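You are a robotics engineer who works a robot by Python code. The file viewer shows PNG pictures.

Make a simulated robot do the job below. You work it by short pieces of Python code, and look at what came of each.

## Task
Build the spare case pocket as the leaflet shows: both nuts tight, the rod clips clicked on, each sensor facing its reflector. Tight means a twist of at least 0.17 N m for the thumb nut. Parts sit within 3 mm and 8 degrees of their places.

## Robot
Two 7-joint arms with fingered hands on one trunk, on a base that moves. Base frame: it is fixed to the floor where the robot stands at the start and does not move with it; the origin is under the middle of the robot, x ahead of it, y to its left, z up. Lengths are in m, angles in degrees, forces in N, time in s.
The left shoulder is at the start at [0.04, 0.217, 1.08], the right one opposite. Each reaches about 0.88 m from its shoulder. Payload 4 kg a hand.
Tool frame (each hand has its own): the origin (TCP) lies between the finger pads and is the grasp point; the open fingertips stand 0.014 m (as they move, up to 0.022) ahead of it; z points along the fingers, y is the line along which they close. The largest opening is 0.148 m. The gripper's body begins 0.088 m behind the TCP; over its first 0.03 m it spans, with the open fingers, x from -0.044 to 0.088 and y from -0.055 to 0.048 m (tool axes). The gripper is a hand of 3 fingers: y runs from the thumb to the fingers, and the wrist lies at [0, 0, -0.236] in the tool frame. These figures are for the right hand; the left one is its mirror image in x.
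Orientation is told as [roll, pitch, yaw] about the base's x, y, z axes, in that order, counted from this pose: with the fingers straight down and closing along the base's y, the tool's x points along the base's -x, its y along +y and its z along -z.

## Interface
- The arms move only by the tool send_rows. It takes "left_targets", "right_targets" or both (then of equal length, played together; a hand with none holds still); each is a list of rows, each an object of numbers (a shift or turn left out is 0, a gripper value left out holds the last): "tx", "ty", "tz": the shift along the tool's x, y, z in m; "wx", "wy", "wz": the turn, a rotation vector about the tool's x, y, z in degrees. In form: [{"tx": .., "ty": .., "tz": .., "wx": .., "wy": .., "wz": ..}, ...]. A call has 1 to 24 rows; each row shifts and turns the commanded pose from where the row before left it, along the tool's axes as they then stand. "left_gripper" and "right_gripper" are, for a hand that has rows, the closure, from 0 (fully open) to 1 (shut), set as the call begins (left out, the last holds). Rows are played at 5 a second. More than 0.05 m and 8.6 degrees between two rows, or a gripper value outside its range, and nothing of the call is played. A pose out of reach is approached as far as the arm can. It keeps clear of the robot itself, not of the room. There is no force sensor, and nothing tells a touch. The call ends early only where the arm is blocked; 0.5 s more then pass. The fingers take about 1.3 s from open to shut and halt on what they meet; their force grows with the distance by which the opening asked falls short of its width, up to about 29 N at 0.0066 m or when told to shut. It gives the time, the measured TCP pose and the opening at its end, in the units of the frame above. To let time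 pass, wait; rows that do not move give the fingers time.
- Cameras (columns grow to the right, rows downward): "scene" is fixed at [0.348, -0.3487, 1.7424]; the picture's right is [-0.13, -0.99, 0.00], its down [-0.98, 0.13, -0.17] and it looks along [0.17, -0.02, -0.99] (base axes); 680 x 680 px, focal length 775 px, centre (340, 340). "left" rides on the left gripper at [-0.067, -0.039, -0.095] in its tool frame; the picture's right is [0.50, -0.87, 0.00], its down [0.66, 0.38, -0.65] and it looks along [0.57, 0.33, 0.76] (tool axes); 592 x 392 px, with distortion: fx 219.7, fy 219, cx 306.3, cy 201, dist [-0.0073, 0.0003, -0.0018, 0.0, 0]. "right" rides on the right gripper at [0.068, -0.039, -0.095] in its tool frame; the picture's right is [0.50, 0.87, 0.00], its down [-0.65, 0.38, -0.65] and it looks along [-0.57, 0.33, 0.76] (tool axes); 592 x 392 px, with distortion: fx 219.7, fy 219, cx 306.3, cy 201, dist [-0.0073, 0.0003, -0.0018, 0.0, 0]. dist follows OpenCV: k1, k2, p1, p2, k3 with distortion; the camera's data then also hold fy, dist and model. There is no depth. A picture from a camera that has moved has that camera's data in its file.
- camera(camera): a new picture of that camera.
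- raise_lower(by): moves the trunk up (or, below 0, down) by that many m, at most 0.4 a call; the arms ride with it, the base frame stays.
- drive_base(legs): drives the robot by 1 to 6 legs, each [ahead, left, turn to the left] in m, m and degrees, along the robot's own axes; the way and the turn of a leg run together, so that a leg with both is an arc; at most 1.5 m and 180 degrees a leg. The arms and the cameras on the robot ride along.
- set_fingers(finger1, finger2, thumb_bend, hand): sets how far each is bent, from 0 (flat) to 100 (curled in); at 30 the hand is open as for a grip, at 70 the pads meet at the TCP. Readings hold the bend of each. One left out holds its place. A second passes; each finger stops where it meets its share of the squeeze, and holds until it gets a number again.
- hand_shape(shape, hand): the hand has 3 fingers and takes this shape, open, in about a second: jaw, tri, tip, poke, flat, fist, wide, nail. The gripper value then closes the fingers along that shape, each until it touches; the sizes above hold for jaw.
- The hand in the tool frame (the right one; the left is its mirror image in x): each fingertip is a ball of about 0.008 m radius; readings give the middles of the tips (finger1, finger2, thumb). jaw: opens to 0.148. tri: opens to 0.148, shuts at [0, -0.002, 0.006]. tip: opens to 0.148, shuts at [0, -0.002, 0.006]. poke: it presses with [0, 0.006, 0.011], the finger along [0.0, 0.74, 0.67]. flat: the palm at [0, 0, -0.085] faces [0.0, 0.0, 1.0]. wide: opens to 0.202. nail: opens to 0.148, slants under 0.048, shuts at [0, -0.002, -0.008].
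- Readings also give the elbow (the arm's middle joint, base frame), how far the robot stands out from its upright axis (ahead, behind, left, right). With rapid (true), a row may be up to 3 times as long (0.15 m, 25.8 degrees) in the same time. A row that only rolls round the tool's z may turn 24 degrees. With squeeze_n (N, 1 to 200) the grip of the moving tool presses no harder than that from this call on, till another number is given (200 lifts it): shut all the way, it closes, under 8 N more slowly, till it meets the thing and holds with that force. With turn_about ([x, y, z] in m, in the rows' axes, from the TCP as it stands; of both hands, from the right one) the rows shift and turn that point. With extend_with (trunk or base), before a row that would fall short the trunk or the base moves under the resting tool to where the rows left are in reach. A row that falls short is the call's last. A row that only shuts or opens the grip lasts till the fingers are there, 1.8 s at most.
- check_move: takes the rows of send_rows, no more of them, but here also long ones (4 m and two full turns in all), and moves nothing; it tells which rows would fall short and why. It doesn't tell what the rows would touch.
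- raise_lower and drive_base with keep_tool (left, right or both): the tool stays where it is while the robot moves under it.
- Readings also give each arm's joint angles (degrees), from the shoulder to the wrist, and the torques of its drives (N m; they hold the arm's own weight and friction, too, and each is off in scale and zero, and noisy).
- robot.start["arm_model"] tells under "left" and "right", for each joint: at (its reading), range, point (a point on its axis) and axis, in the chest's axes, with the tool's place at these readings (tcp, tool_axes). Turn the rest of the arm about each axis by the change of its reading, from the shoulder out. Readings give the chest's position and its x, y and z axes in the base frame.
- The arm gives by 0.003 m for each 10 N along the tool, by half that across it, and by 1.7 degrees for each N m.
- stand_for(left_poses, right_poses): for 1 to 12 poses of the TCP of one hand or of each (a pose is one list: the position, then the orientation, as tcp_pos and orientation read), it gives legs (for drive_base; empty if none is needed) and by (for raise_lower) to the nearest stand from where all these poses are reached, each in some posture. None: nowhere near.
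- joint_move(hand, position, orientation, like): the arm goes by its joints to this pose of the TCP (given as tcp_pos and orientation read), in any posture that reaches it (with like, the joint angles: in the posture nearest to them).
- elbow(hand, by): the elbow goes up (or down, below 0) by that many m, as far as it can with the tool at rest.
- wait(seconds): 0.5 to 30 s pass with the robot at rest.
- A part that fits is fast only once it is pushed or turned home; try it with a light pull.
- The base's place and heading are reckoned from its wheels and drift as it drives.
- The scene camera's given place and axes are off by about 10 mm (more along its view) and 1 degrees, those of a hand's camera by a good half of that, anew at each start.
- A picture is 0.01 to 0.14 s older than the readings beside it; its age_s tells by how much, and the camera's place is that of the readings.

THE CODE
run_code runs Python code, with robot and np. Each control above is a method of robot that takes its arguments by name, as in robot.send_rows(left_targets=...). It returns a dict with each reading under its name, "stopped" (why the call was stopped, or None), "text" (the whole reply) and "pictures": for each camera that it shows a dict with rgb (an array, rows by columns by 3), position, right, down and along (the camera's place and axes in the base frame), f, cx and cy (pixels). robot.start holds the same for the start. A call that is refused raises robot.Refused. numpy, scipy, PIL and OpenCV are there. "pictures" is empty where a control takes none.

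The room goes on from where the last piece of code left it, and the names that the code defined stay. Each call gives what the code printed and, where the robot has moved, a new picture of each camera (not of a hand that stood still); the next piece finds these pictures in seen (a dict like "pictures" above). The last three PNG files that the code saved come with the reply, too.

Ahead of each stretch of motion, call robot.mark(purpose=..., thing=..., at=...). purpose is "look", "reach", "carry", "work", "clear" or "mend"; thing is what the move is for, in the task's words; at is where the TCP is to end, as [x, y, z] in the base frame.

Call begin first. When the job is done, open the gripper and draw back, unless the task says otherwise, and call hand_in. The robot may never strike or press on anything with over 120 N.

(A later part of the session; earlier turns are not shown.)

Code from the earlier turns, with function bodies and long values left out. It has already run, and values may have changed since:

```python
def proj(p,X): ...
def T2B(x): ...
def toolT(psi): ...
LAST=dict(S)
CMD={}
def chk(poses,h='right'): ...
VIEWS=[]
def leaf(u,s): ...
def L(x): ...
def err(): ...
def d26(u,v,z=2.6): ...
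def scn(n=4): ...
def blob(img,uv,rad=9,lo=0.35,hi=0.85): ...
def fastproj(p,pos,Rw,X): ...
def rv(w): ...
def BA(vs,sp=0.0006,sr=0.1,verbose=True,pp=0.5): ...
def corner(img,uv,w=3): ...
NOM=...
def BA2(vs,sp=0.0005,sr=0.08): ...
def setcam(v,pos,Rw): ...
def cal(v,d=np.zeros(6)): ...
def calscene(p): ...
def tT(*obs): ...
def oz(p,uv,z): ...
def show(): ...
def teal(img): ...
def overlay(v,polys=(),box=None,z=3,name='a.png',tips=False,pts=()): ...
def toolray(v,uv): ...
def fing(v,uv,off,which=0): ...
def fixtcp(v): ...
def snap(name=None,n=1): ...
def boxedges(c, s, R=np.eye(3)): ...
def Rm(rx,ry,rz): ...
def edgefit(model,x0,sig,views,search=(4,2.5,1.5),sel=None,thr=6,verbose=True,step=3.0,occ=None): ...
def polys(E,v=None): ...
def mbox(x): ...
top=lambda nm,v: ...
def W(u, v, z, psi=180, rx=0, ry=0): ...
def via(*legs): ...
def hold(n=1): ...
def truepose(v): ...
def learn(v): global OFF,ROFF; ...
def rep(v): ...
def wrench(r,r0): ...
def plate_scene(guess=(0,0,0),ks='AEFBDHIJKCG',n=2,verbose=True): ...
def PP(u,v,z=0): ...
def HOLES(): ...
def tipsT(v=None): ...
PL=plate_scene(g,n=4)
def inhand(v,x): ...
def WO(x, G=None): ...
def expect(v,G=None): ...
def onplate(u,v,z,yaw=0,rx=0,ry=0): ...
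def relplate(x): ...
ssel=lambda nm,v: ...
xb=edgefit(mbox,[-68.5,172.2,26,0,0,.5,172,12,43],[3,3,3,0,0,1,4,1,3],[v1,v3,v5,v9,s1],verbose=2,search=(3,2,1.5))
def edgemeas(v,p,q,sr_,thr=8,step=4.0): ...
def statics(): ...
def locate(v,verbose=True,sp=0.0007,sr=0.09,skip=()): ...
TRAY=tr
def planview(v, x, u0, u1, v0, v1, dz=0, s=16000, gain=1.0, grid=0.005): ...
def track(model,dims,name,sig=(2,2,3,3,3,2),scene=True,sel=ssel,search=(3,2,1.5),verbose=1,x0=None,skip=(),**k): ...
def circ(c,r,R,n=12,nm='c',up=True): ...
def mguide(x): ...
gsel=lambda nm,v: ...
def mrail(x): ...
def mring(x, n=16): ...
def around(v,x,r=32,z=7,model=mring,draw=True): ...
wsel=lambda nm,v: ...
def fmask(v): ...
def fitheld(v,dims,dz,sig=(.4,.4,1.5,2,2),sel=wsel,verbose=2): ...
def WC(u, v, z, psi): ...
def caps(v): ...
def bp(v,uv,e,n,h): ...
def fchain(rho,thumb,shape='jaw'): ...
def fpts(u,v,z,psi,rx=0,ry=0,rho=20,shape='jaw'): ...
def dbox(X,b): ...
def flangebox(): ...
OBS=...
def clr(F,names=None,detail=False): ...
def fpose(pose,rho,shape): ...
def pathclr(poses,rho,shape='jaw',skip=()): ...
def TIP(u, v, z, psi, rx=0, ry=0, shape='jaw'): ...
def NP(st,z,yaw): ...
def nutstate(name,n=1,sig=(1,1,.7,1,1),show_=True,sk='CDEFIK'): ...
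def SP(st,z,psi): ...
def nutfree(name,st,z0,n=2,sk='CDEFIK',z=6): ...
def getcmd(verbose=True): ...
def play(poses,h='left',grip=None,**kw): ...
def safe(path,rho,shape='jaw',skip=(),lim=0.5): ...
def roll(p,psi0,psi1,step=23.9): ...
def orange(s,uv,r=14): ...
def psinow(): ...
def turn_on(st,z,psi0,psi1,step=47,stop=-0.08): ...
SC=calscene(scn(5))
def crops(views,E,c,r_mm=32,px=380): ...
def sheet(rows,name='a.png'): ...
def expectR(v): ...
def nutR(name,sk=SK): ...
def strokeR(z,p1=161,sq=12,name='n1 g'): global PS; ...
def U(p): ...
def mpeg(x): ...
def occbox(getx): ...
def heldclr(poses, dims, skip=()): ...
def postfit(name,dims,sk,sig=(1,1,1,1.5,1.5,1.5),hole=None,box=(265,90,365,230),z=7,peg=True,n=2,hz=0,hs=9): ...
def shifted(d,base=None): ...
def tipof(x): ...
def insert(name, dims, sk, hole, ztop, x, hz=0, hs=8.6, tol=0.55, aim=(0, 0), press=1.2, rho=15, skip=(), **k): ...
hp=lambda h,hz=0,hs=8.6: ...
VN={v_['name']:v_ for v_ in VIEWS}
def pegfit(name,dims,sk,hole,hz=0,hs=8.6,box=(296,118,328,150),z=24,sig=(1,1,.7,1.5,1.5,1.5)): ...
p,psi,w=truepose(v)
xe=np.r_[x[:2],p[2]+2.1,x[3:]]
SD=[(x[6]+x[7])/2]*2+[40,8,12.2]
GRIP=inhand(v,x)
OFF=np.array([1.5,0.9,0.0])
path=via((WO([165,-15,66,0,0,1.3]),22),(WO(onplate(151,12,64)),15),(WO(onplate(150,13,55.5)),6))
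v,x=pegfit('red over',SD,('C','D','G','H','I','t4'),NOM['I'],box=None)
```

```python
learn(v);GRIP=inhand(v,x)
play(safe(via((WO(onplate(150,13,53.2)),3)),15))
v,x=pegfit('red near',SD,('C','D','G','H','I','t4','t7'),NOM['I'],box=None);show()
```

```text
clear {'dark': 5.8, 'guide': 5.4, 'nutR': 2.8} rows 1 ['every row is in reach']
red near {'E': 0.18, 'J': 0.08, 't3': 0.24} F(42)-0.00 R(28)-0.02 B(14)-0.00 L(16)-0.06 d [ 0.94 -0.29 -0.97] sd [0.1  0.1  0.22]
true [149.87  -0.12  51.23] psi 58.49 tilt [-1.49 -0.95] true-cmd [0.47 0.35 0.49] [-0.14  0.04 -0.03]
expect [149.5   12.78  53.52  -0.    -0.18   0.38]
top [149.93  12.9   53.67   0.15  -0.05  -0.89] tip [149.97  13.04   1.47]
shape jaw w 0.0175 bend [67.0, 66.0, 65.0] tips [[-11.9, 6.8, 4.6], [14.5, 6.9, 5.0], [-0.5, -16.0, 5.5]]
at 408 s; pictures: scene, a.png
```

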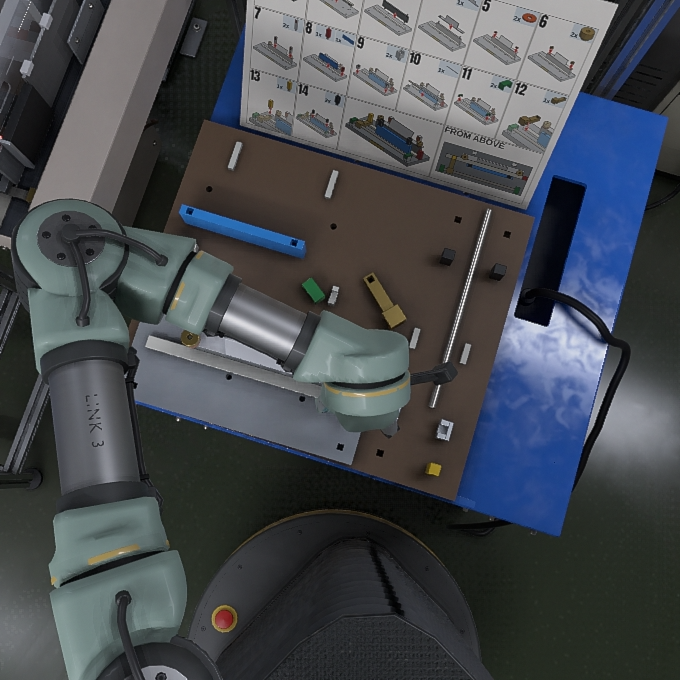

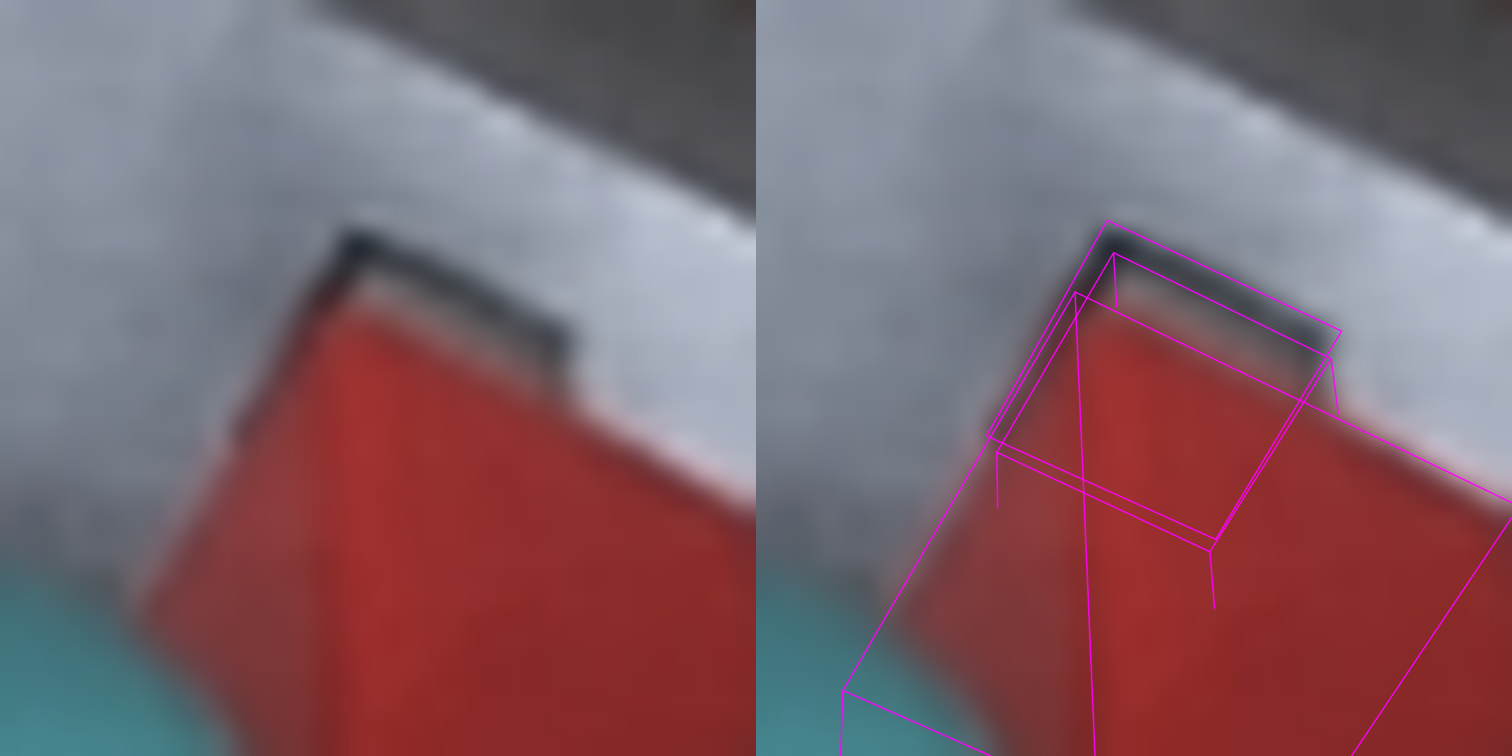

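```python
def goin(name,x,ztop,sk,d=(0,0),first=4.8,press=1.3,rho=15,skip=(),dims=None):
    global GRIP
    GRIP=inhand(VIEWS[-1],x);T0=LAST['left_joint torques'];z0=x[2]
    play(via((shifted([d[0],d[1],-0.5]),2),(shifted([d[0],d[1],-first]),2.2)))
    v=locate(snap(name+' in',1),skip=sk,verbose=False);rep(v);e=expect(v);print('expect',relplate(e),wrench(LAST,T0)[0])
    assert e[2]<z0-first+1.1,'did not enter'
    play(safe(via((shifted([0,0,ztop-press-e[2]]),2.6)),rho,skip=skip))
    v,x=postfit(name+' home',dims,sk,peg=False,box=(250,110,380,240));print(wrench(LAST,T0)[0]);return v,x
v,x=goin('red',x,40,('C','D','G','H','I','t4','t7'),d=(0.1,0.05),dims=SD[:3])
```

```text
true [150.36   1.18  48.35] psi 58.37 tilt [-1.53 -1.07] true-cmd [0.86 1.6  2.42] [-0.18 -0.09 -0.15]
expect [150.44  14.18  50.79   0.11  -0.18  -1.01] [ 2.7  0.8 -6.7]
Traceback (most recent call last):
  File "code149", line 9, in <module>
    v,x=goin('red',x,40,('C','D','G','H','I','t4','t7'),d=(0.1,0.05),dims=SD[:3])
        ~~~~^^^^^^^^^^^^^^^^^^^^^^^^^^^^^^^^^^^^^^^^^^^^^^^^^^^^^^^^^^^^^^^^^^^^^
  File "code149", line 6, in goin
    assert e[2]<z0-first+1.1,'did not enter'
           ^^^^^^^^^^^^^^^^^
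AssertionError: did not enter
at 409 s; pictures: scene
```

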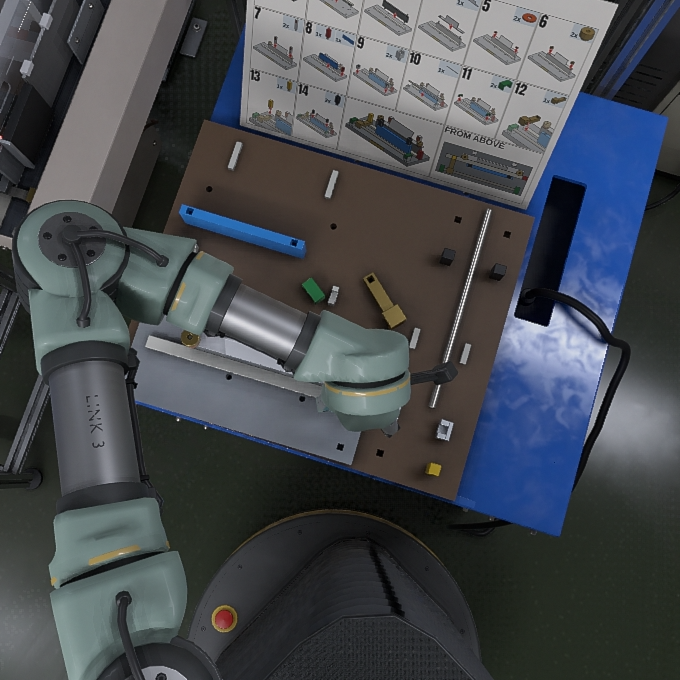

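```python
v,x=pegfit('red stuck',SD,('C','D','G','H','I','t4','t7'),NOM['I'],box=None,sig=(1,1,1.5,1.5,1.5,2.5));show()
print(LAST['left_tcp_pos'],CMD['left'][0])
```

```text
red stuck {'E': 0.29, 'J': 0.18, 't3': 0.13} F(45)-0.00 R(23)0.10 B(14)-0.00 L(18)-0.13 d [ 0.63  0.12 -0.09] sd [0.1  0.1  0.21]
true [150.37   1.17  48.36] psi 58.37 tilt [-1.53 -1.07] true-cmd [0.87 1.59 2.43] [-0.17 -0.09 -0.15]
expect [150.45  14.18  50.8    0.11  -0.18  -1.01]
top [150.2   13.95  51.2   -0.27  -0.49  -1.4 ] tip [150.64  13.69  -1.  ]
shape jaw w 0.0176 bend [68.0, 66.0, 65.0] tips [[-11.9, 6.8, 4.6], [12.8, 7.2, 5.2], [-0.5, -16.0, 5.5]]
[0.428, -0.3897, 0.7851] [ 0.4269 -0.3892  0.7819]
at 409 s; pictures: a.png
```

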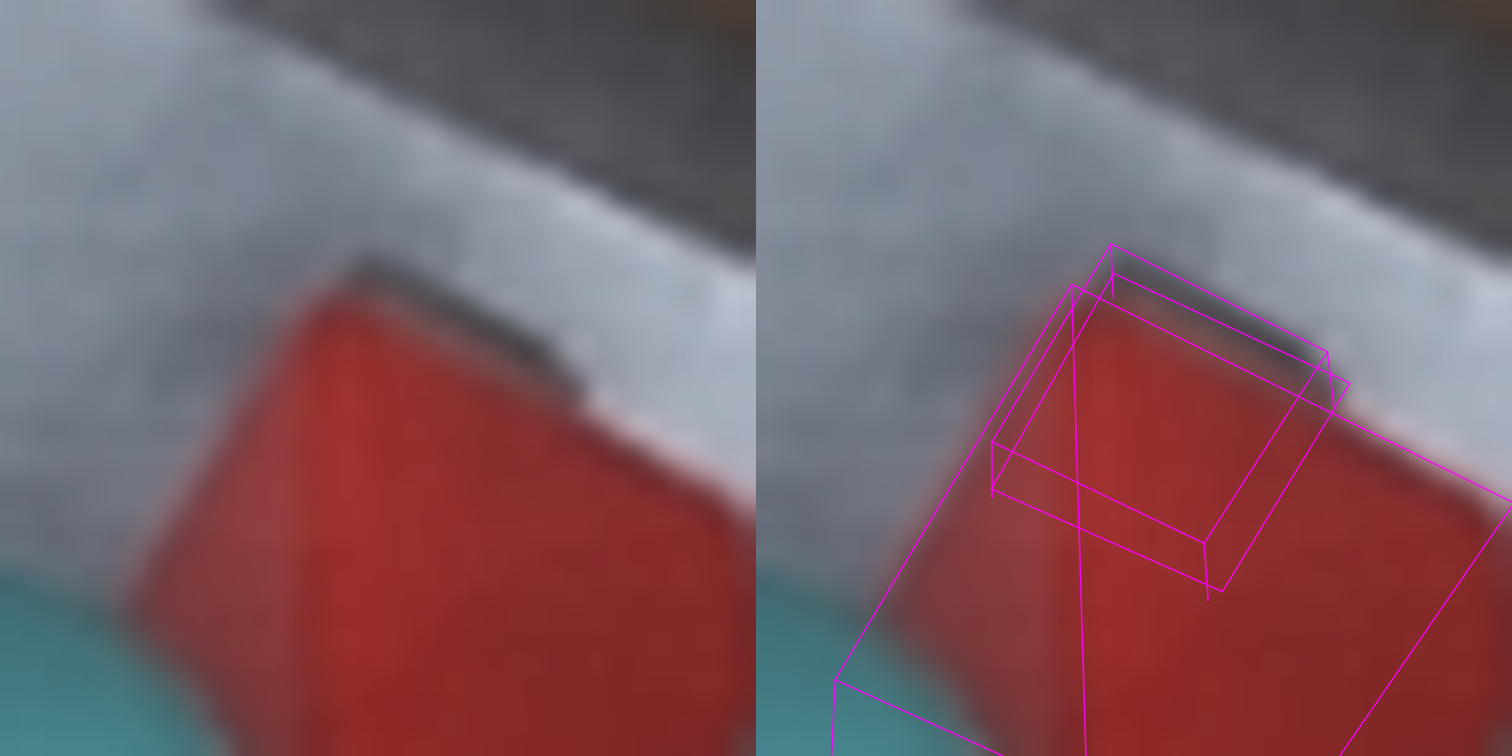

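```python
robot.mark(purpose="mend",thing="red stop",at=L(shifted([-1.2,-1.1,-8])[0]))
play(via((shifted([-0.3,-0.3,1.7]),3),(shifted([-1.2,-1.2,1.7]),3))+hold(0))
v,x=pegfit('red slide',SD,('C','D','G','H','I','t4','t7'),NOM['I'],box=None,sig=(1,1,1.5,1.5,1.5,2.5))
```

```text
red slide {'E': 0.26, 'J': 0.12, 't3': 0.17} F(42)0.00 R(27)0.01 B(14)-0.03 L(15)-0.02 d [ 0.26 -1.06 -0.42] sd [0.1  0.1  0.21]
true [149.24  -0.42  48.37] psi 58.38 tilt [-1.53 -1.02] true-cmd [0.94 1.2  0.73] [-0.17 -0.04 -0.14]
expect [149.28  12.61  50.81   0.11  -0.12  -1.  ]
top [149.36  12.88  51.18  -0.06  -0.45  -1.75] tip [149.77  12.81  -1.02]
at 410 s; pictures: scene, a.png
```

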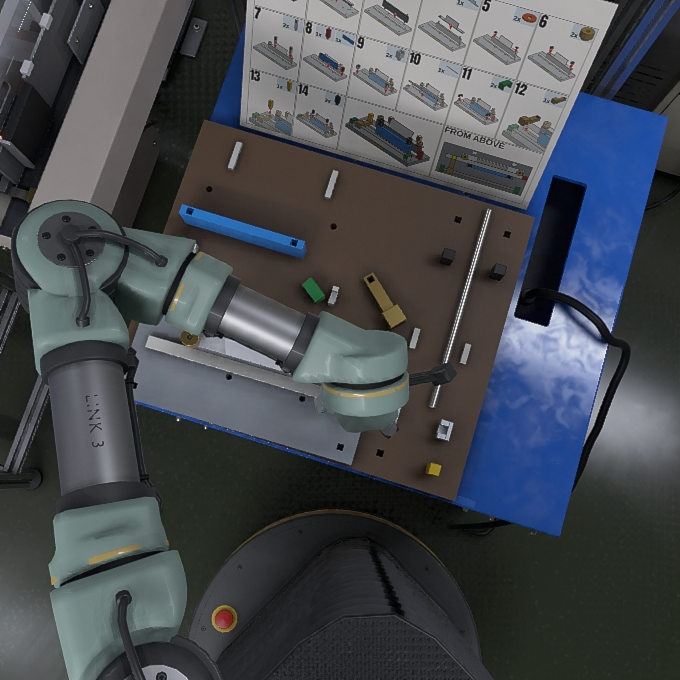

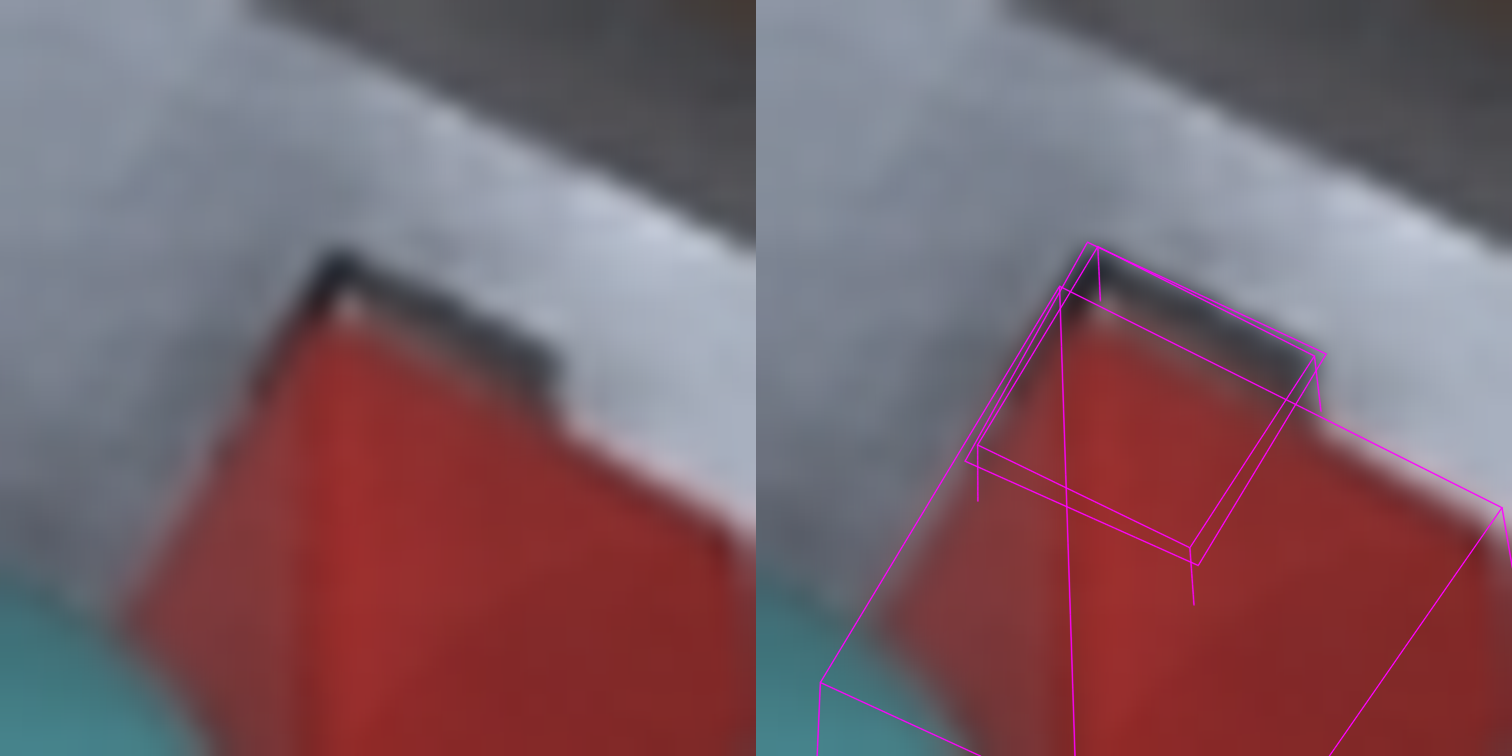

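```python
def chan(v,f):
    w=dict(v);fmask(v);w['fm']=v['fm'];a=v['rgb'].astype(np.float32);w['rgb']=np.repeat(np.clip(f(a),0,255)[...,None],3,2);return w
redness=lambda a:np.clip((a[...,0]-np.maximum(a[...,1],a[...,2]))/(a.sum(2)/3+20)*250-45,0,110)*1.5
VN={v_['name']:v_ for v_ in VIEWS};rows=[]
sil=lambda nm,v:nm not in('u+v+','u+z+','v+z+')
for n in('red up','red over','red near','red stuck','red slide'):
    v_=VN[n];xe=np.r_[expect(v_),SD]
    x_=edgefit(lambda x:mbox(x[:9]),xe,[1,1,.3,2,2,3,0,0,0,0,0],[chan(v_,redness)],search=(2.5,1.5),step=1.0,verbose=0,sel=sil)
    print(n,'top',relplate(x_),'tip',relplate(np.r_[tipof(x_),0,0,0])[:3],'in hand',inhand(v_,np.r_[tipof(x_),0,0,0])[0].round(2))
    rows.append([overlay(v_,box=(298,136,330,166),z=12,name=None),overlay(v_,polys(mpeg(x_))+hp(NOM['I']),box=(298,136,330,166),z=12,name=None)])
sheet([[r[0] for r in rows],[r[1] for r in rows]])
```

```text
red up top [190.27 -36.53  65.42   1.86  -0.04  -2.44] tip [190.37 -34.84  13.25] in hand [-1.76  1.02 49.78]
red over top [149.13  12.35  55.4   -0.83   0.75   3.93] tip [148.5   11.55   3.21] in hand [ 0.29  1.77 50.31]
red near top [149.58  12.92  53.14  -0.65   0.21  -0.76] tip [149.37  12.33   0.94] in hand [-0.03  1.51 50.27]
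red stuck top [149.6   13.84  50.42  -0.64  -0.44  -1.65] tip [149.98  13.24  -1.77] in hand [ 0.27  1.34 50.12]
red slide top [148.74  12.69  50.27  -1.11   0.3   -1.97] tip [148.44  11.7   -1.92] in hand [ 0.43  1.64 50.27]
at 410 s; pictures: a.png
```

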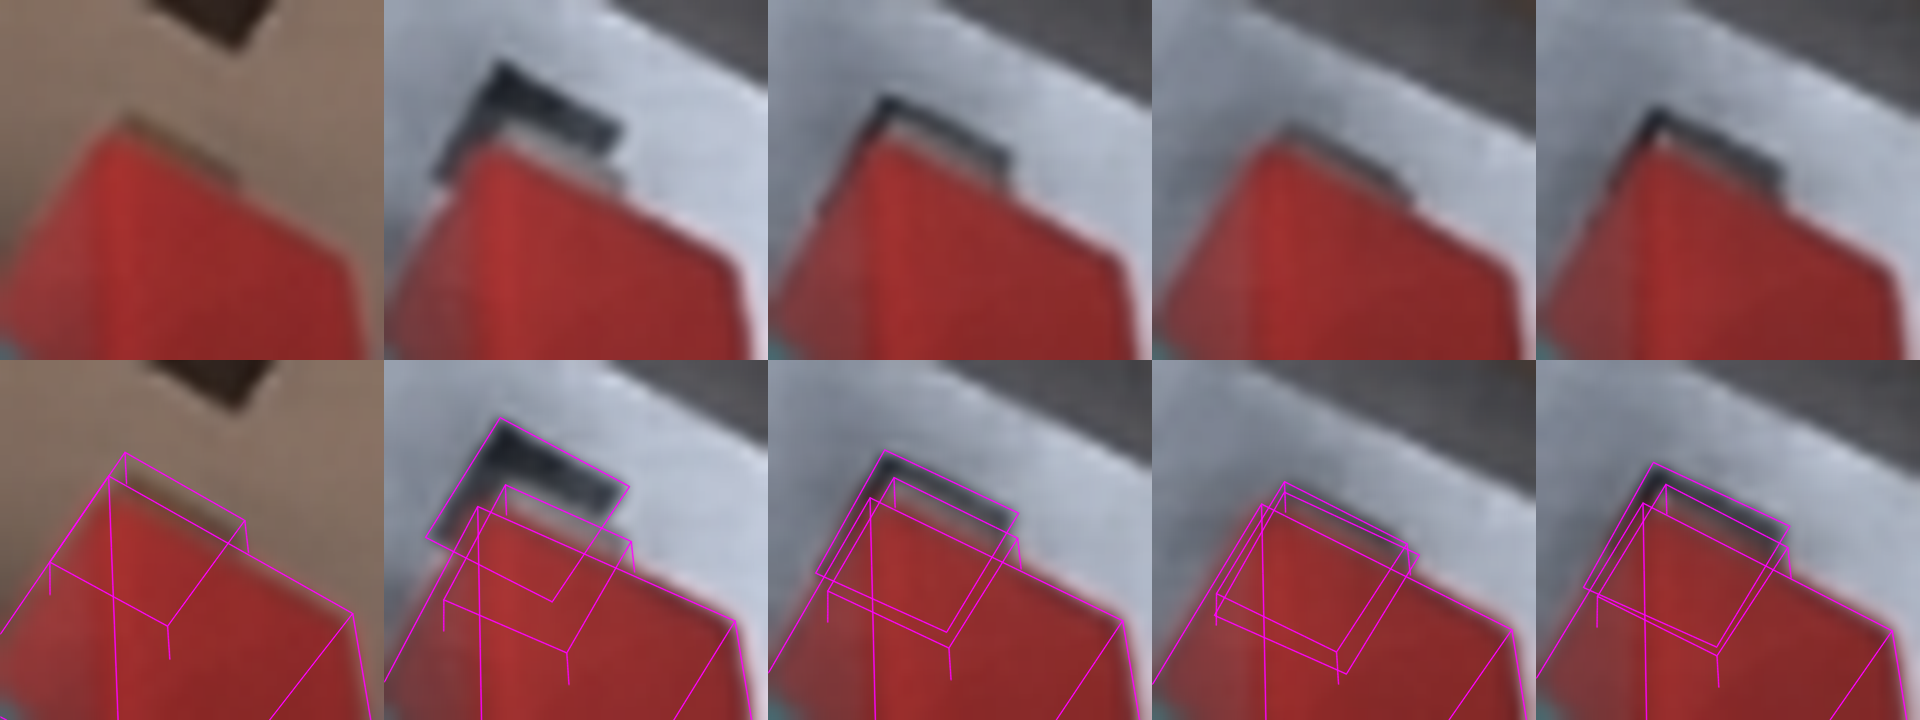

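```python
def colfit(name,dims,sk,f,hole,sig=(1,1,.3,2,2,3),sel=None):
    v_=locate(snap(name,2),skip=sk,verbose=False);rep(v_);xe=np.r_[expect(v_),dims]
    x_=edgefit(lambda x:mbox(x[:9]),xe,list(sig)+[0]*5,[chan(v_,f)],search=(2.5,1.5),step=1.0,verbose=0,sel=sel)
    print('expect',relplate(xe),'top',relplate(x_),'tip',relplate(np.r_[tipof(x_),0,0,0])[:3])
    c=proj(v_,T2B(tipof(x_)/1e3));box=(int(c[0])-18,int(c[1])-18,int(c[0])+18,int(c[1])+18)
    sheet([[overlay(v_,box=box,z=18,name=None),overlay(v_,polys(mpeg(x_))+hp(hole),box=box,z=18,name=None)]]);return v_,x_
SKR=('C','D','G','H','I','t4','t7')
play(via((shifted([0.3,0.3,-0.9]),3),(shifted([0.85,0.9,-1.1]),0.3),(shifted([0.85,0.9,-2.6]),2)))
v,x=colfit('red try',SD,SKR,redness,NOM['I'],sel=sil)
```

```text
true [149.64  -0.48  45.65] psi 58.38 tilt [-1.57 -1.05] true-cmd [0.49 0.24 0.62] [-0.22 -0.07 -0.13]
expect [149.68  12.54  48.09   0.07  -0.15  -0.99] top [149.09  12.42  47.54  -0.32   0.39  -2.2 ] tip [148.72  12.14  -4.65]
at 412 s; pictures: scene, a.png
```

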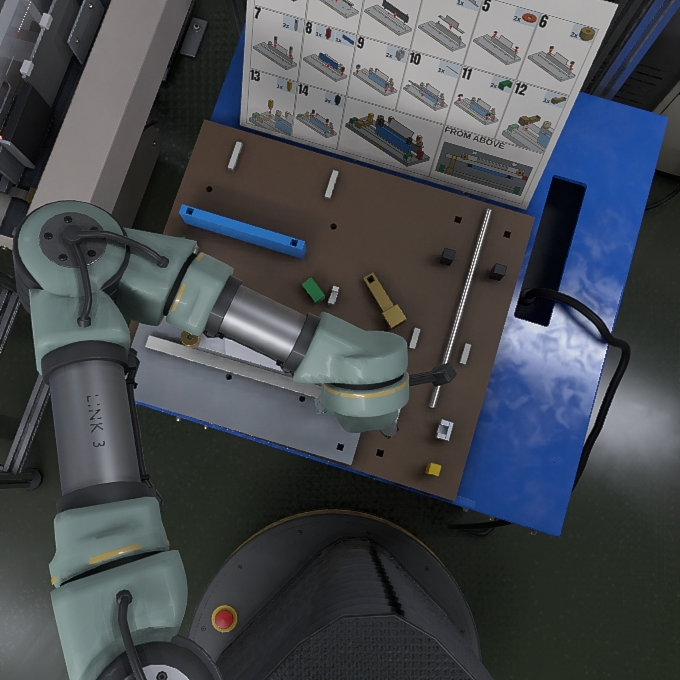

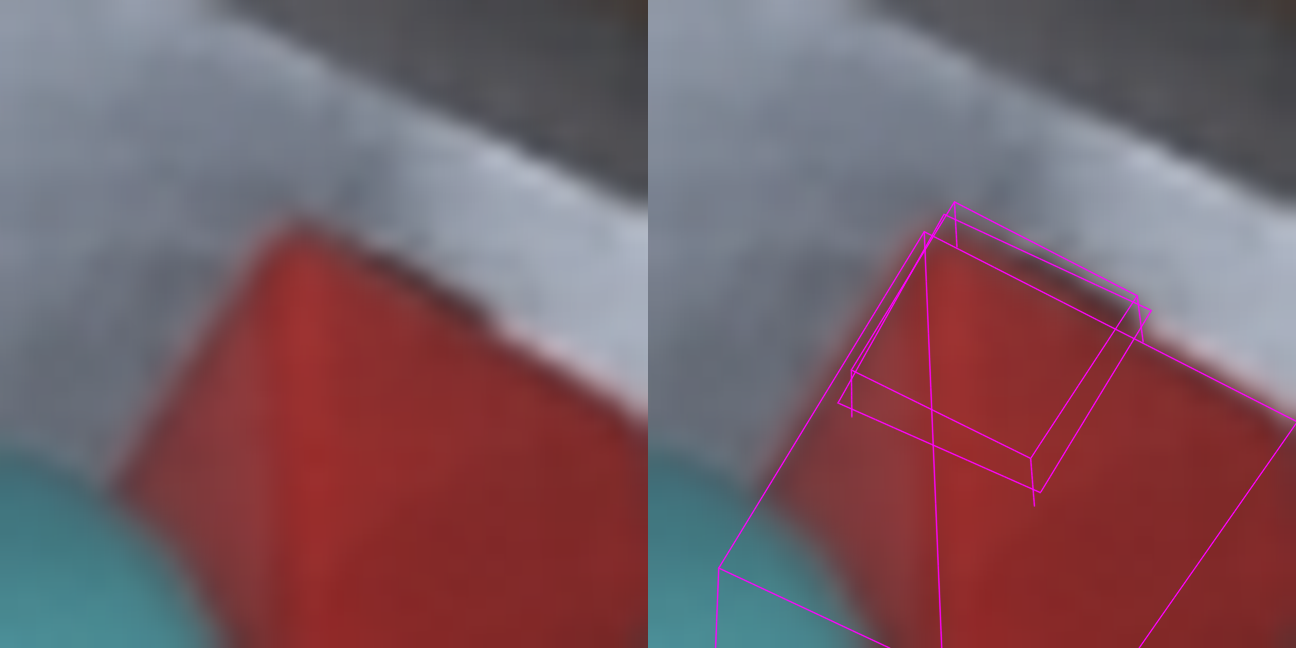

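```python
robot.mark(purpose="carry",thing="red stop",at=L(shifted([0,0,-10])[0]))
T0=LAST['left_joint torques']
play(safe(via((shifted([0.1,0.1,-10.2]),2.6)),15))
v,x=colfit('red home',SD,SKR,redness,NOM['I'],sel=sil,sig=(1,1,1,2,2,3));print(wrench(LAST,T0)[0])
```

```text
clear {'dark': 6.1, 'guide': 6.0, 'plate': 21.0, 'h1': 23.0, 'strip': 13.2, 'nutR': 6.4} rows 4 ['every row is in reach']
true [150.33   0.32  36.19] psi 58.40 tilt [-1.42 -0.96] true-cmd [1.08 0.94 1.36] [-0.07  0.03 -0.12]
expect [150.4   13.32  38.63   0.22  -0.06  -0.98] top [147.99  12.12  36.87  -0.06  -0.43  -1.19] tip [148.38  12.06 -15.33]
[-1.   1.2 -2.4]
at 413 s; pictures: scene, left, a.png
```

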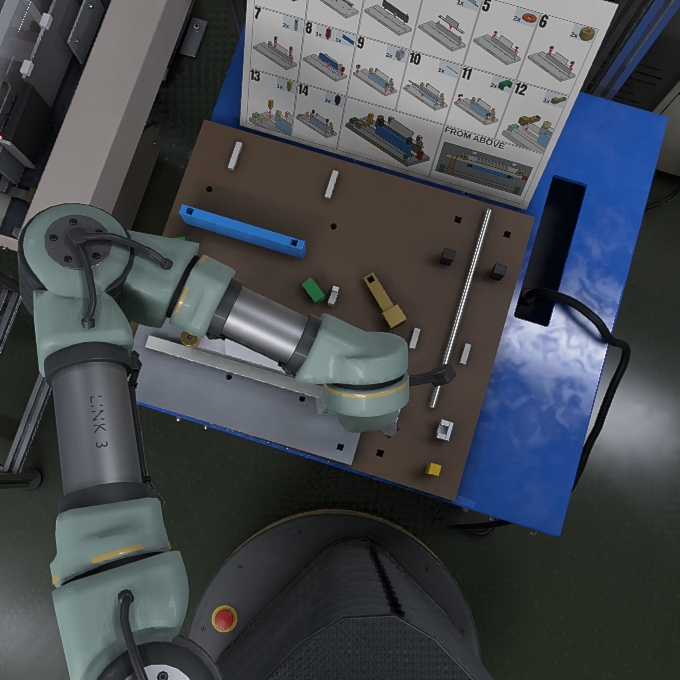

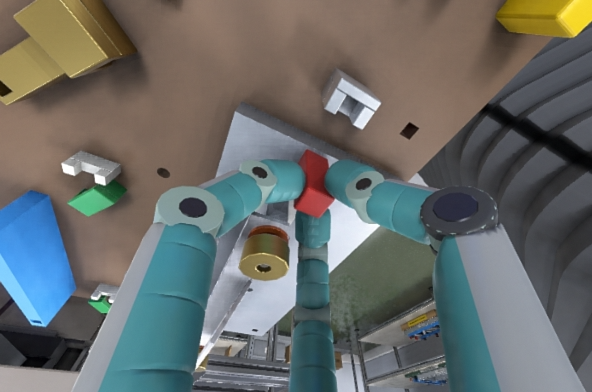

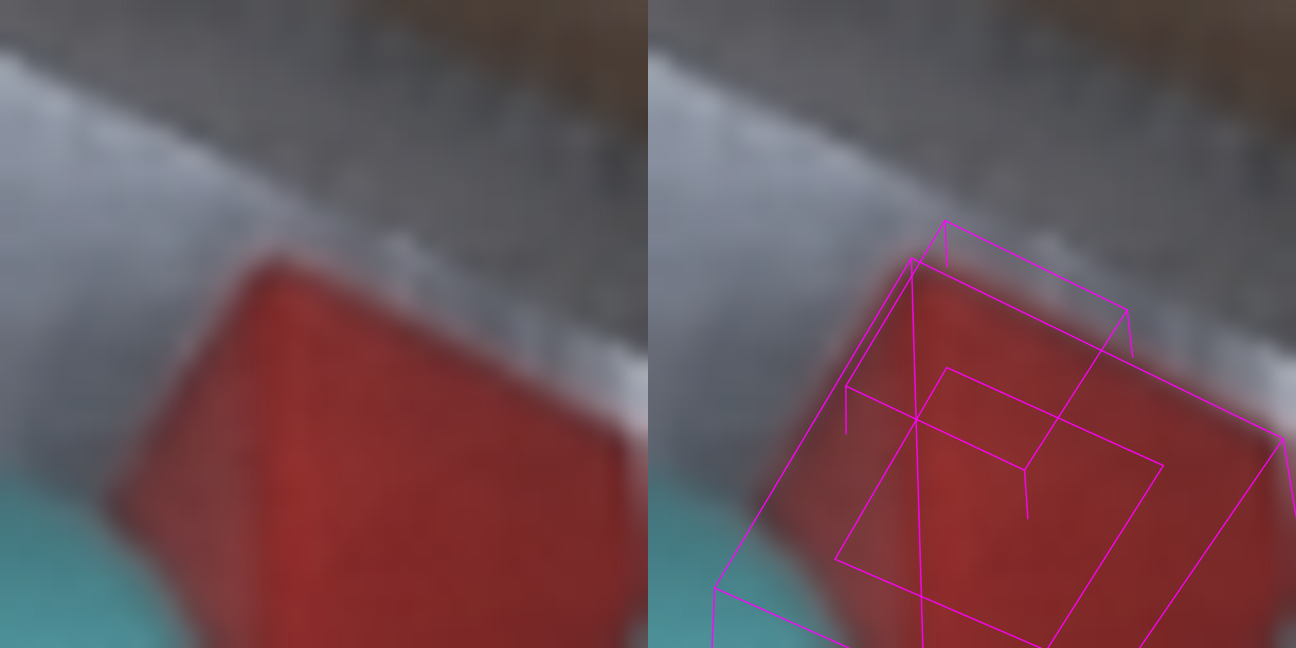

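```python
OBS['redI']=np.r_[onplate(150,13,39),15.4,15.4,39]
def bluetest(th,dz,rho,back=4.3):
    # two fingers behind the rail, squeezed state when rho is small
    R=rv(np.radians([th,0,0]))@toolT(PL[2]);tip=np.array([0,0.5*rho,5.7]);c=PP(25,4.5+(5.7 if rho<20 else 0.5*rho-5.4+5.7),44.5+dz-back)-R@tip
    return clr(fpts(*c,PL[2],th,0,rho=[rho,rho,16.5]),['flange','guide','dark'],True)
for th in (10,13,16):
    for dz in (0,5):print(th,dz,bluetest(th,dz,11),bluetest(th,dz,18))
pa=via((shifted([3,0,24]),24),(W(160,30,100,55),30),(W(60,125,112,28,5),42),(W(-55,172,75,4,11),42),(TIP(-68.7,177.5,46,0.5,13),25))
print(pathclr(pa,23),len(pa),chk(pa,'left'))
```

```text
10 0 {'flange': [-1.0, -1.1, 27.0], 'dark': [0.4, 0.4, 24.5], 'guide': [-1.1, -1.2, 25.5]} {'flange': [-0.4, -0.5, 30.5], 'dark': [0.7, 0.6, 27.9], 'guide': [-0.7, -0.8, 29.0]}
10 5 {'flange': [0.7, 0.6, 25.7], 'dark': [2.4, 2.4, 24.5], 'guide': [0.9, 0.8, 24.6]} {'flange': [1.3, 1.2, 29.2], 'dark': [2.5, 2.5, 27.9], 'guide': [1.1, 1.0, 28.1]}
13 0 {'flange': [-0.1, -0.2, 27.2], 'dark': [0.8, 0.7, 24.3], 'guide': [-0.6, -0.6, 25.6]} {'flange': [0.4, 0.3, 30.7], 'dark': [1.1, 1.0, 27.7], 'guide': [-0.2, -0.3, 29.1]}
13 5 {'flange': [1.6, 1.5, 25.7], 'dark': [2.6, 2.5, 24.3], 'guide': [1.2, 1.1, 24.5]} {'flange': [2.0, 1.9, 29.2], 'dark': [2.7, 2.6, 27.7], 'guide': [1.4, 1.3, 28.0]}
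16 0 {'flange': [0.6, 0.5, 27.4], 'dark': [1.2, 1.1, 24.0], 'guide': [0.0, -0.1, 25.6]} {'flange': [1.0, 0.8, 30.8], 'dark': [1.4, 1.4, 27.4], 'guide': [0.4, 0.3, 29.1]}
16 5 {'flange': [2.1, 2.0, 25.7], 'dark': [2.7, 2.6, 24.0], 'guide': [1.5, 1.4, 24.4]} {'flange': [2.3, 2.2, 29.2], 'dark': [2.8, 2.7, 27.4], 'guide': [1.7, 1.6, 27.9]}
{'blue': 9.7, 'dark': 7.2, 'guide': 7.6, 'plate': 23.8, 'h1': 21.4, 'strip': 16.3, 'nutR': -4.1, 'rH': 18.4, 'redI': 3.6} 14 every row is in reach
left fingertips at the last pose, as now bent (base frame): [[0.683, -0.282, 0.785], [0.694, -0.258, 0.785], [0.669, -0.262, 0.78]]
at 413 s; pictures: scene
```

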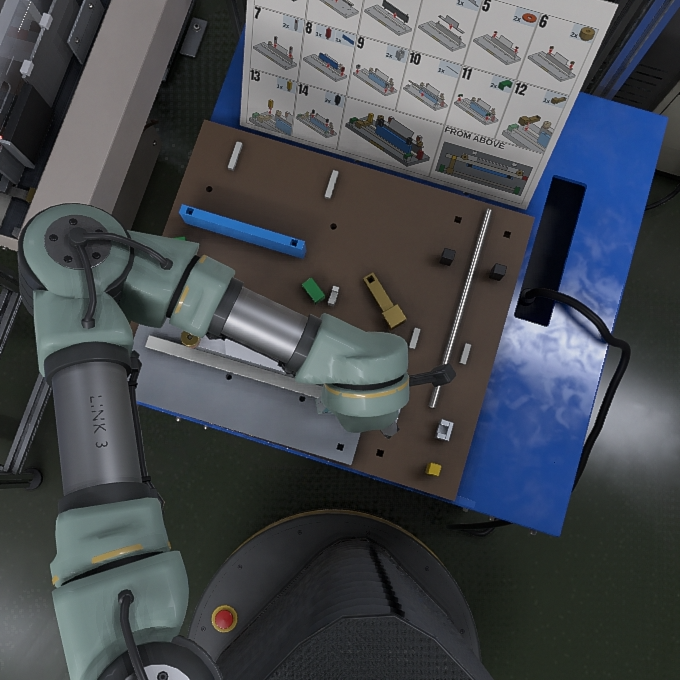

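```python
robot.mark(purpose="clear",thing="red stop",at=L(shifted([4,0,50])[0]))
play(hold(1),grip=0.80,squeeze_n=200);show()
OFF=np.array([0.8,1.0,-0.5]);ROFF=np.zeros(3)
play(safe(via((shifted([2,0,22]),22),(shifted([8,0,48]),28)),23))
v=locate(snap('red left',2),skip=SKR);x=edgefit(mbox,OBS['redI'],[1,1,2,1,1,3,0,0,0],[v],search=(2.5,1.2),step=1.5);print(relplate(x))
robot.mark(purpose="reach",thing="blue rail",at=L(TIP(-68.7,177.5,21,0.5,14)[0]))
pa=via((W(155,50,104,50),40),(W(60,135,108,26,6),42),(W(-55,172,75,4,12),42),(TIP(-68.7,177,43,0.5,14),25))
play(safe(pa,23));show();print(LAST['left_joint angles'],LAST['left_elbow'])
v=locate(snap('pre blue',2),skip=('C','D','G','H','I','t7'));rep(v)
x=edgefit(mbox,xb,[1,1,.5,0,0,1,0,0,0],[v],search=(3,2,1.2),step=2);print(xb)
overlay(v,polys(mbox(x)),z=3,tips=True);
```

```text
shape jaw w 0.0298 bend [63.0, 62.0, 62.0] tips [[-18.6, 10.8, 5.1], [18.7, 10.7, 4.4], [-0.3, -21.7, 4.8]]
clear {'dark': 7.1, 'guide': 7.3, 'plate': 23.8, 'h1': 21.5, 'strip': 16.3, 'nutR': 5.4, 'redI': 4.0} rows 3 ['every row is in reach']
red left {'E': 0.06, 'J': 0.15, 't3': 0.1} F(38)-0.00 R(22)0.03 B(11)-0.00 L(19)0.00 d [-1.26  0.9   0.25] sd [0.11 0.15 0.26]
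fit [148.71  -0.73  36.99   0.68  -0.76   0.48  15.4   15.4   39.  ] sd [0.3  0.2  0.52 0.22 0.24 0.5  0.   0.   0.  ]
[148.65  12.23  36.99   0.68  -0.76  -0.83]
clear {'blue': 7.6, 'nutR': 7.9, 'rH': 23.9} rows 11 ['every row is in reach']
shape jaw w 0.0283 bend [62.0, 62.0, 63.0] tips [[-20.0, 11.1, 5.6], [19.1, 10.9, 5.8], [0.3, -21.5, 5.9]]
[74.0, 86.9, -98.6, 102.5, -126.4, 66.2, -147.3] [0.5127, -0.0134, 1.133]
pre blue {'t1': 0.08, 't4': 0.12}  d [ 0.77 -0.39 -0.2 ] sd [0.3  0.21 0.31]
true [-70.88 176.36  48.56] psi 0.40 tilt [14.01 -0.23] true-cmd [-1.38  1.71 -0.37] [ 0.01 -0.2  -0.17]
fit [-68.53 171.5   26.91   0.     0.     0.36 169.87  11.95  44.67] sd [0.39 0.11 0.24 0.   0.   0.04 0.   0.   0.  ]
[-68.7432 172.1588  27.0491   0.       0.       0.4884 169.8706  11.9547  44.6708]
at 419 s; pictures: scene, left, a.png
```

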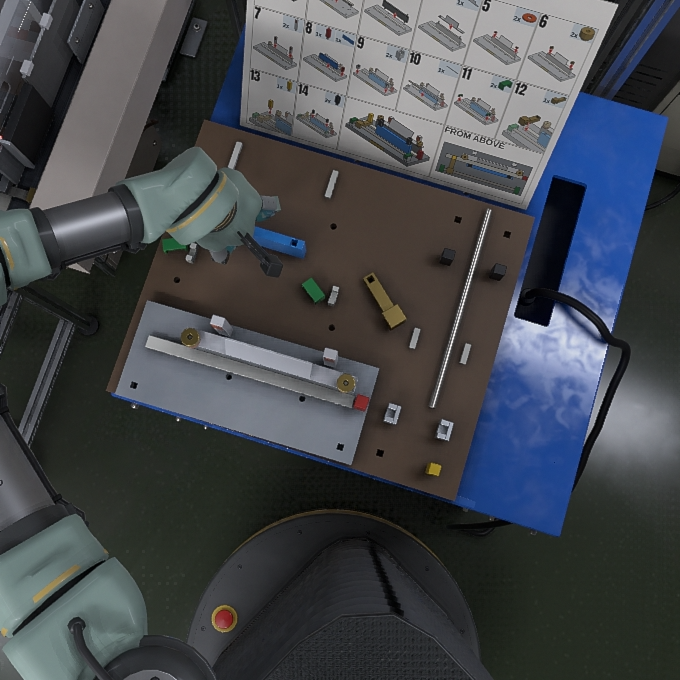

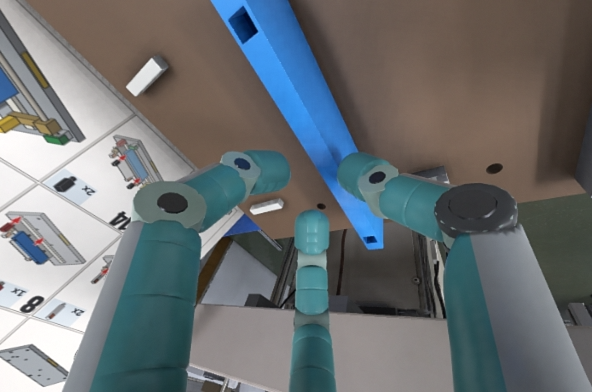

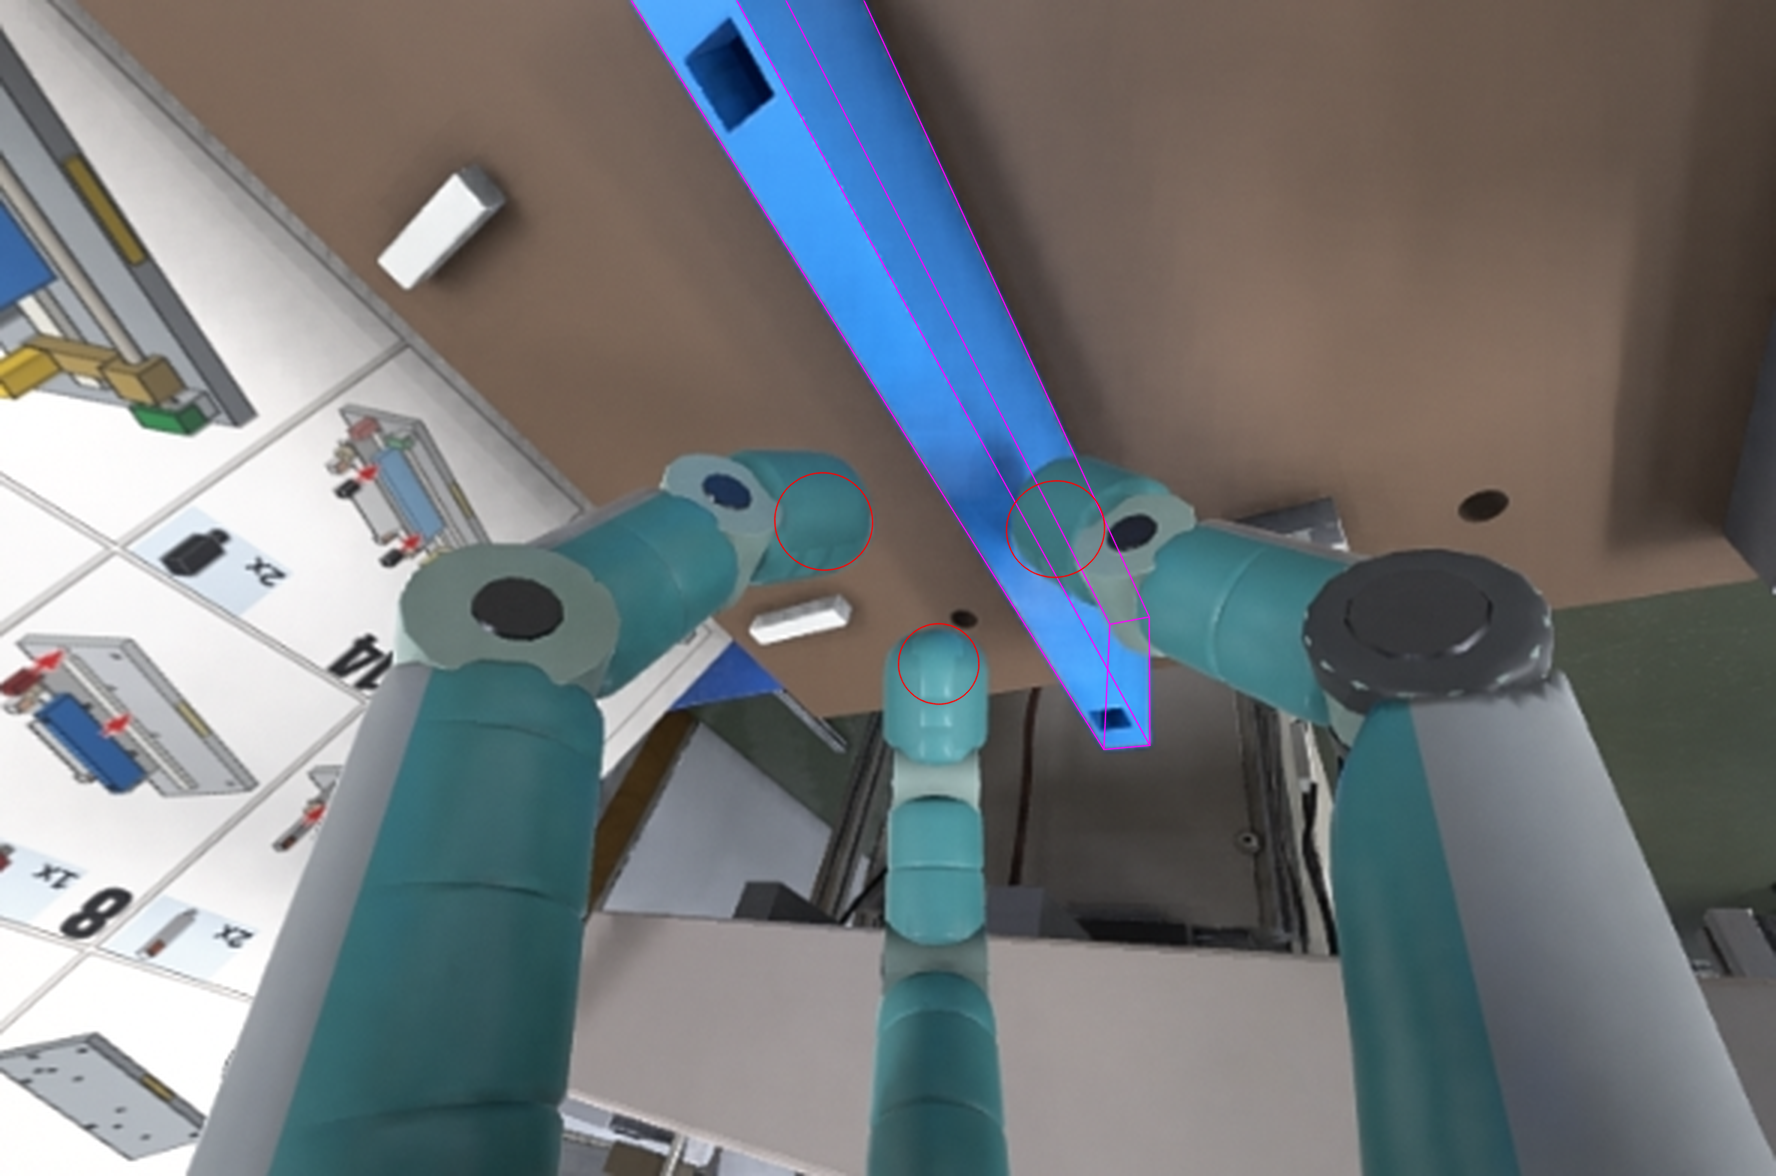

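```python
learn(v);ROFF=np.zeros(3);OBS['blue']=x
play(safe(via((TIP(-68.6,176.7,21,0.4,14),7.5)),22))
play(hold(1),grip=1.0,squeeze_n=14);show()
vg=locate(snap('blue grip',1),skip=('C','D','G','H','I','t7'));rep(vg)
BD=[169.9,12,44.6]
xg=edgefit(mbox,np.r_[x[:6],BD],[.3,1,.3,3,.3,1,0,0,0],[vg],search=(3,2,1.2),step=2)
robot.mark(purpose="carry",thing="blue rail",at=L(TIP(*PP(25,3.5,40),1.3,14)[0]))
del OBS['blue']
play(safe(via((shifted([0,0,16]),5.4),(shifted([3,-4,45]),15)),17));show()
v=locate(snap('blue up',2),skip=('C','D','G','H','I','t7'));rep(v);s=calscene(scn(3));s['name']='sc'
GRIP=inhand(vg,xg);xe=np.r_[expect(v),BD];print(xe.round(2))
x=edgefit(mbox,xe,[1.5,2,1.5,5,3,3,0,0,0],[v,s],search=(5,3,1.5),step=2,verbose=2,sel=ssel)
overlay(v,polys(mbox(x)),z=3,tips=True);overlay(s,polys(mbox(x)),box=(160,170,340,290),z=7,name='b.png');
```

```text
clear {'blue': 1.7} rows 3 ['every row is in reach']
shape jaw w 0.0115 bend [68.0, 68.0, 65.0] tips [[-9.1, 6.4, 6.9], [10.9, 6.2, 7.3], [-0.3, -18.7, 7.2]]
blue grip {'t4': 0.07}  d [-0.56  0.6   0.44] sd [0.54 0.23 0.49]
true [-67.31 176.04  27.14] psi 0.47 tilt [13.93 -0.18] true-cmd [-0.09  2.4   0.34] [-0.07 -0.19  0.01]
fit [-68.54 170.91  26.96   1.33   0.01   0.47 169.9   12.    44.6 ] sd [0.28 0.12 0.17 0.11 0.12 0.07 0.   0.   0.  ]
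clear {} rows 5 ['every row is in reach']
shape jaw w 0.0095 bend [71.0, 71.0, 65.0] tips [[-5.1, 4.1, 5.9], [5.8, 3.5, 4.8], [-0.1, -19.2, 6.3]]
blue up {'t4': 0.27} B(22)-0.00 L(3)-0.03 d [-0.43  0.7  -0.42] sd [0.45 0.25 0.44]
true [-64.45 172.82  72.79] psi 0.38 tilt [14.11 -0.05] true-cmd [-0.23  3.19  0.99] [ 0.11 -0.05 -0.05]
[-65.68 167.7   72.6    1.51   0.16   0.42 169.9   12.    44.6 ]
fit [-66.67 165.22  72.62  10.4   -0.47   1.51 169.9   12.    44.6 ] sd [0.09 0.11 0.15 0.1  0.13 0.08 0.   0.   0.  ]
  blue up:v-z-(46)-0.02 blue up:v-z+(49)-0.11 blue up:v+z+(66)0.01 blue up:u-z+(5)0.01 blue up:u+z+(3)0.10 blue up:u-v-(22)-0.00 sc:v-z+(29)-0.00 sc:v+z+(44)-0.00 sc:u+z+(6)0.38
at 422 s; pictures: scene, left, a.png, b.png
```

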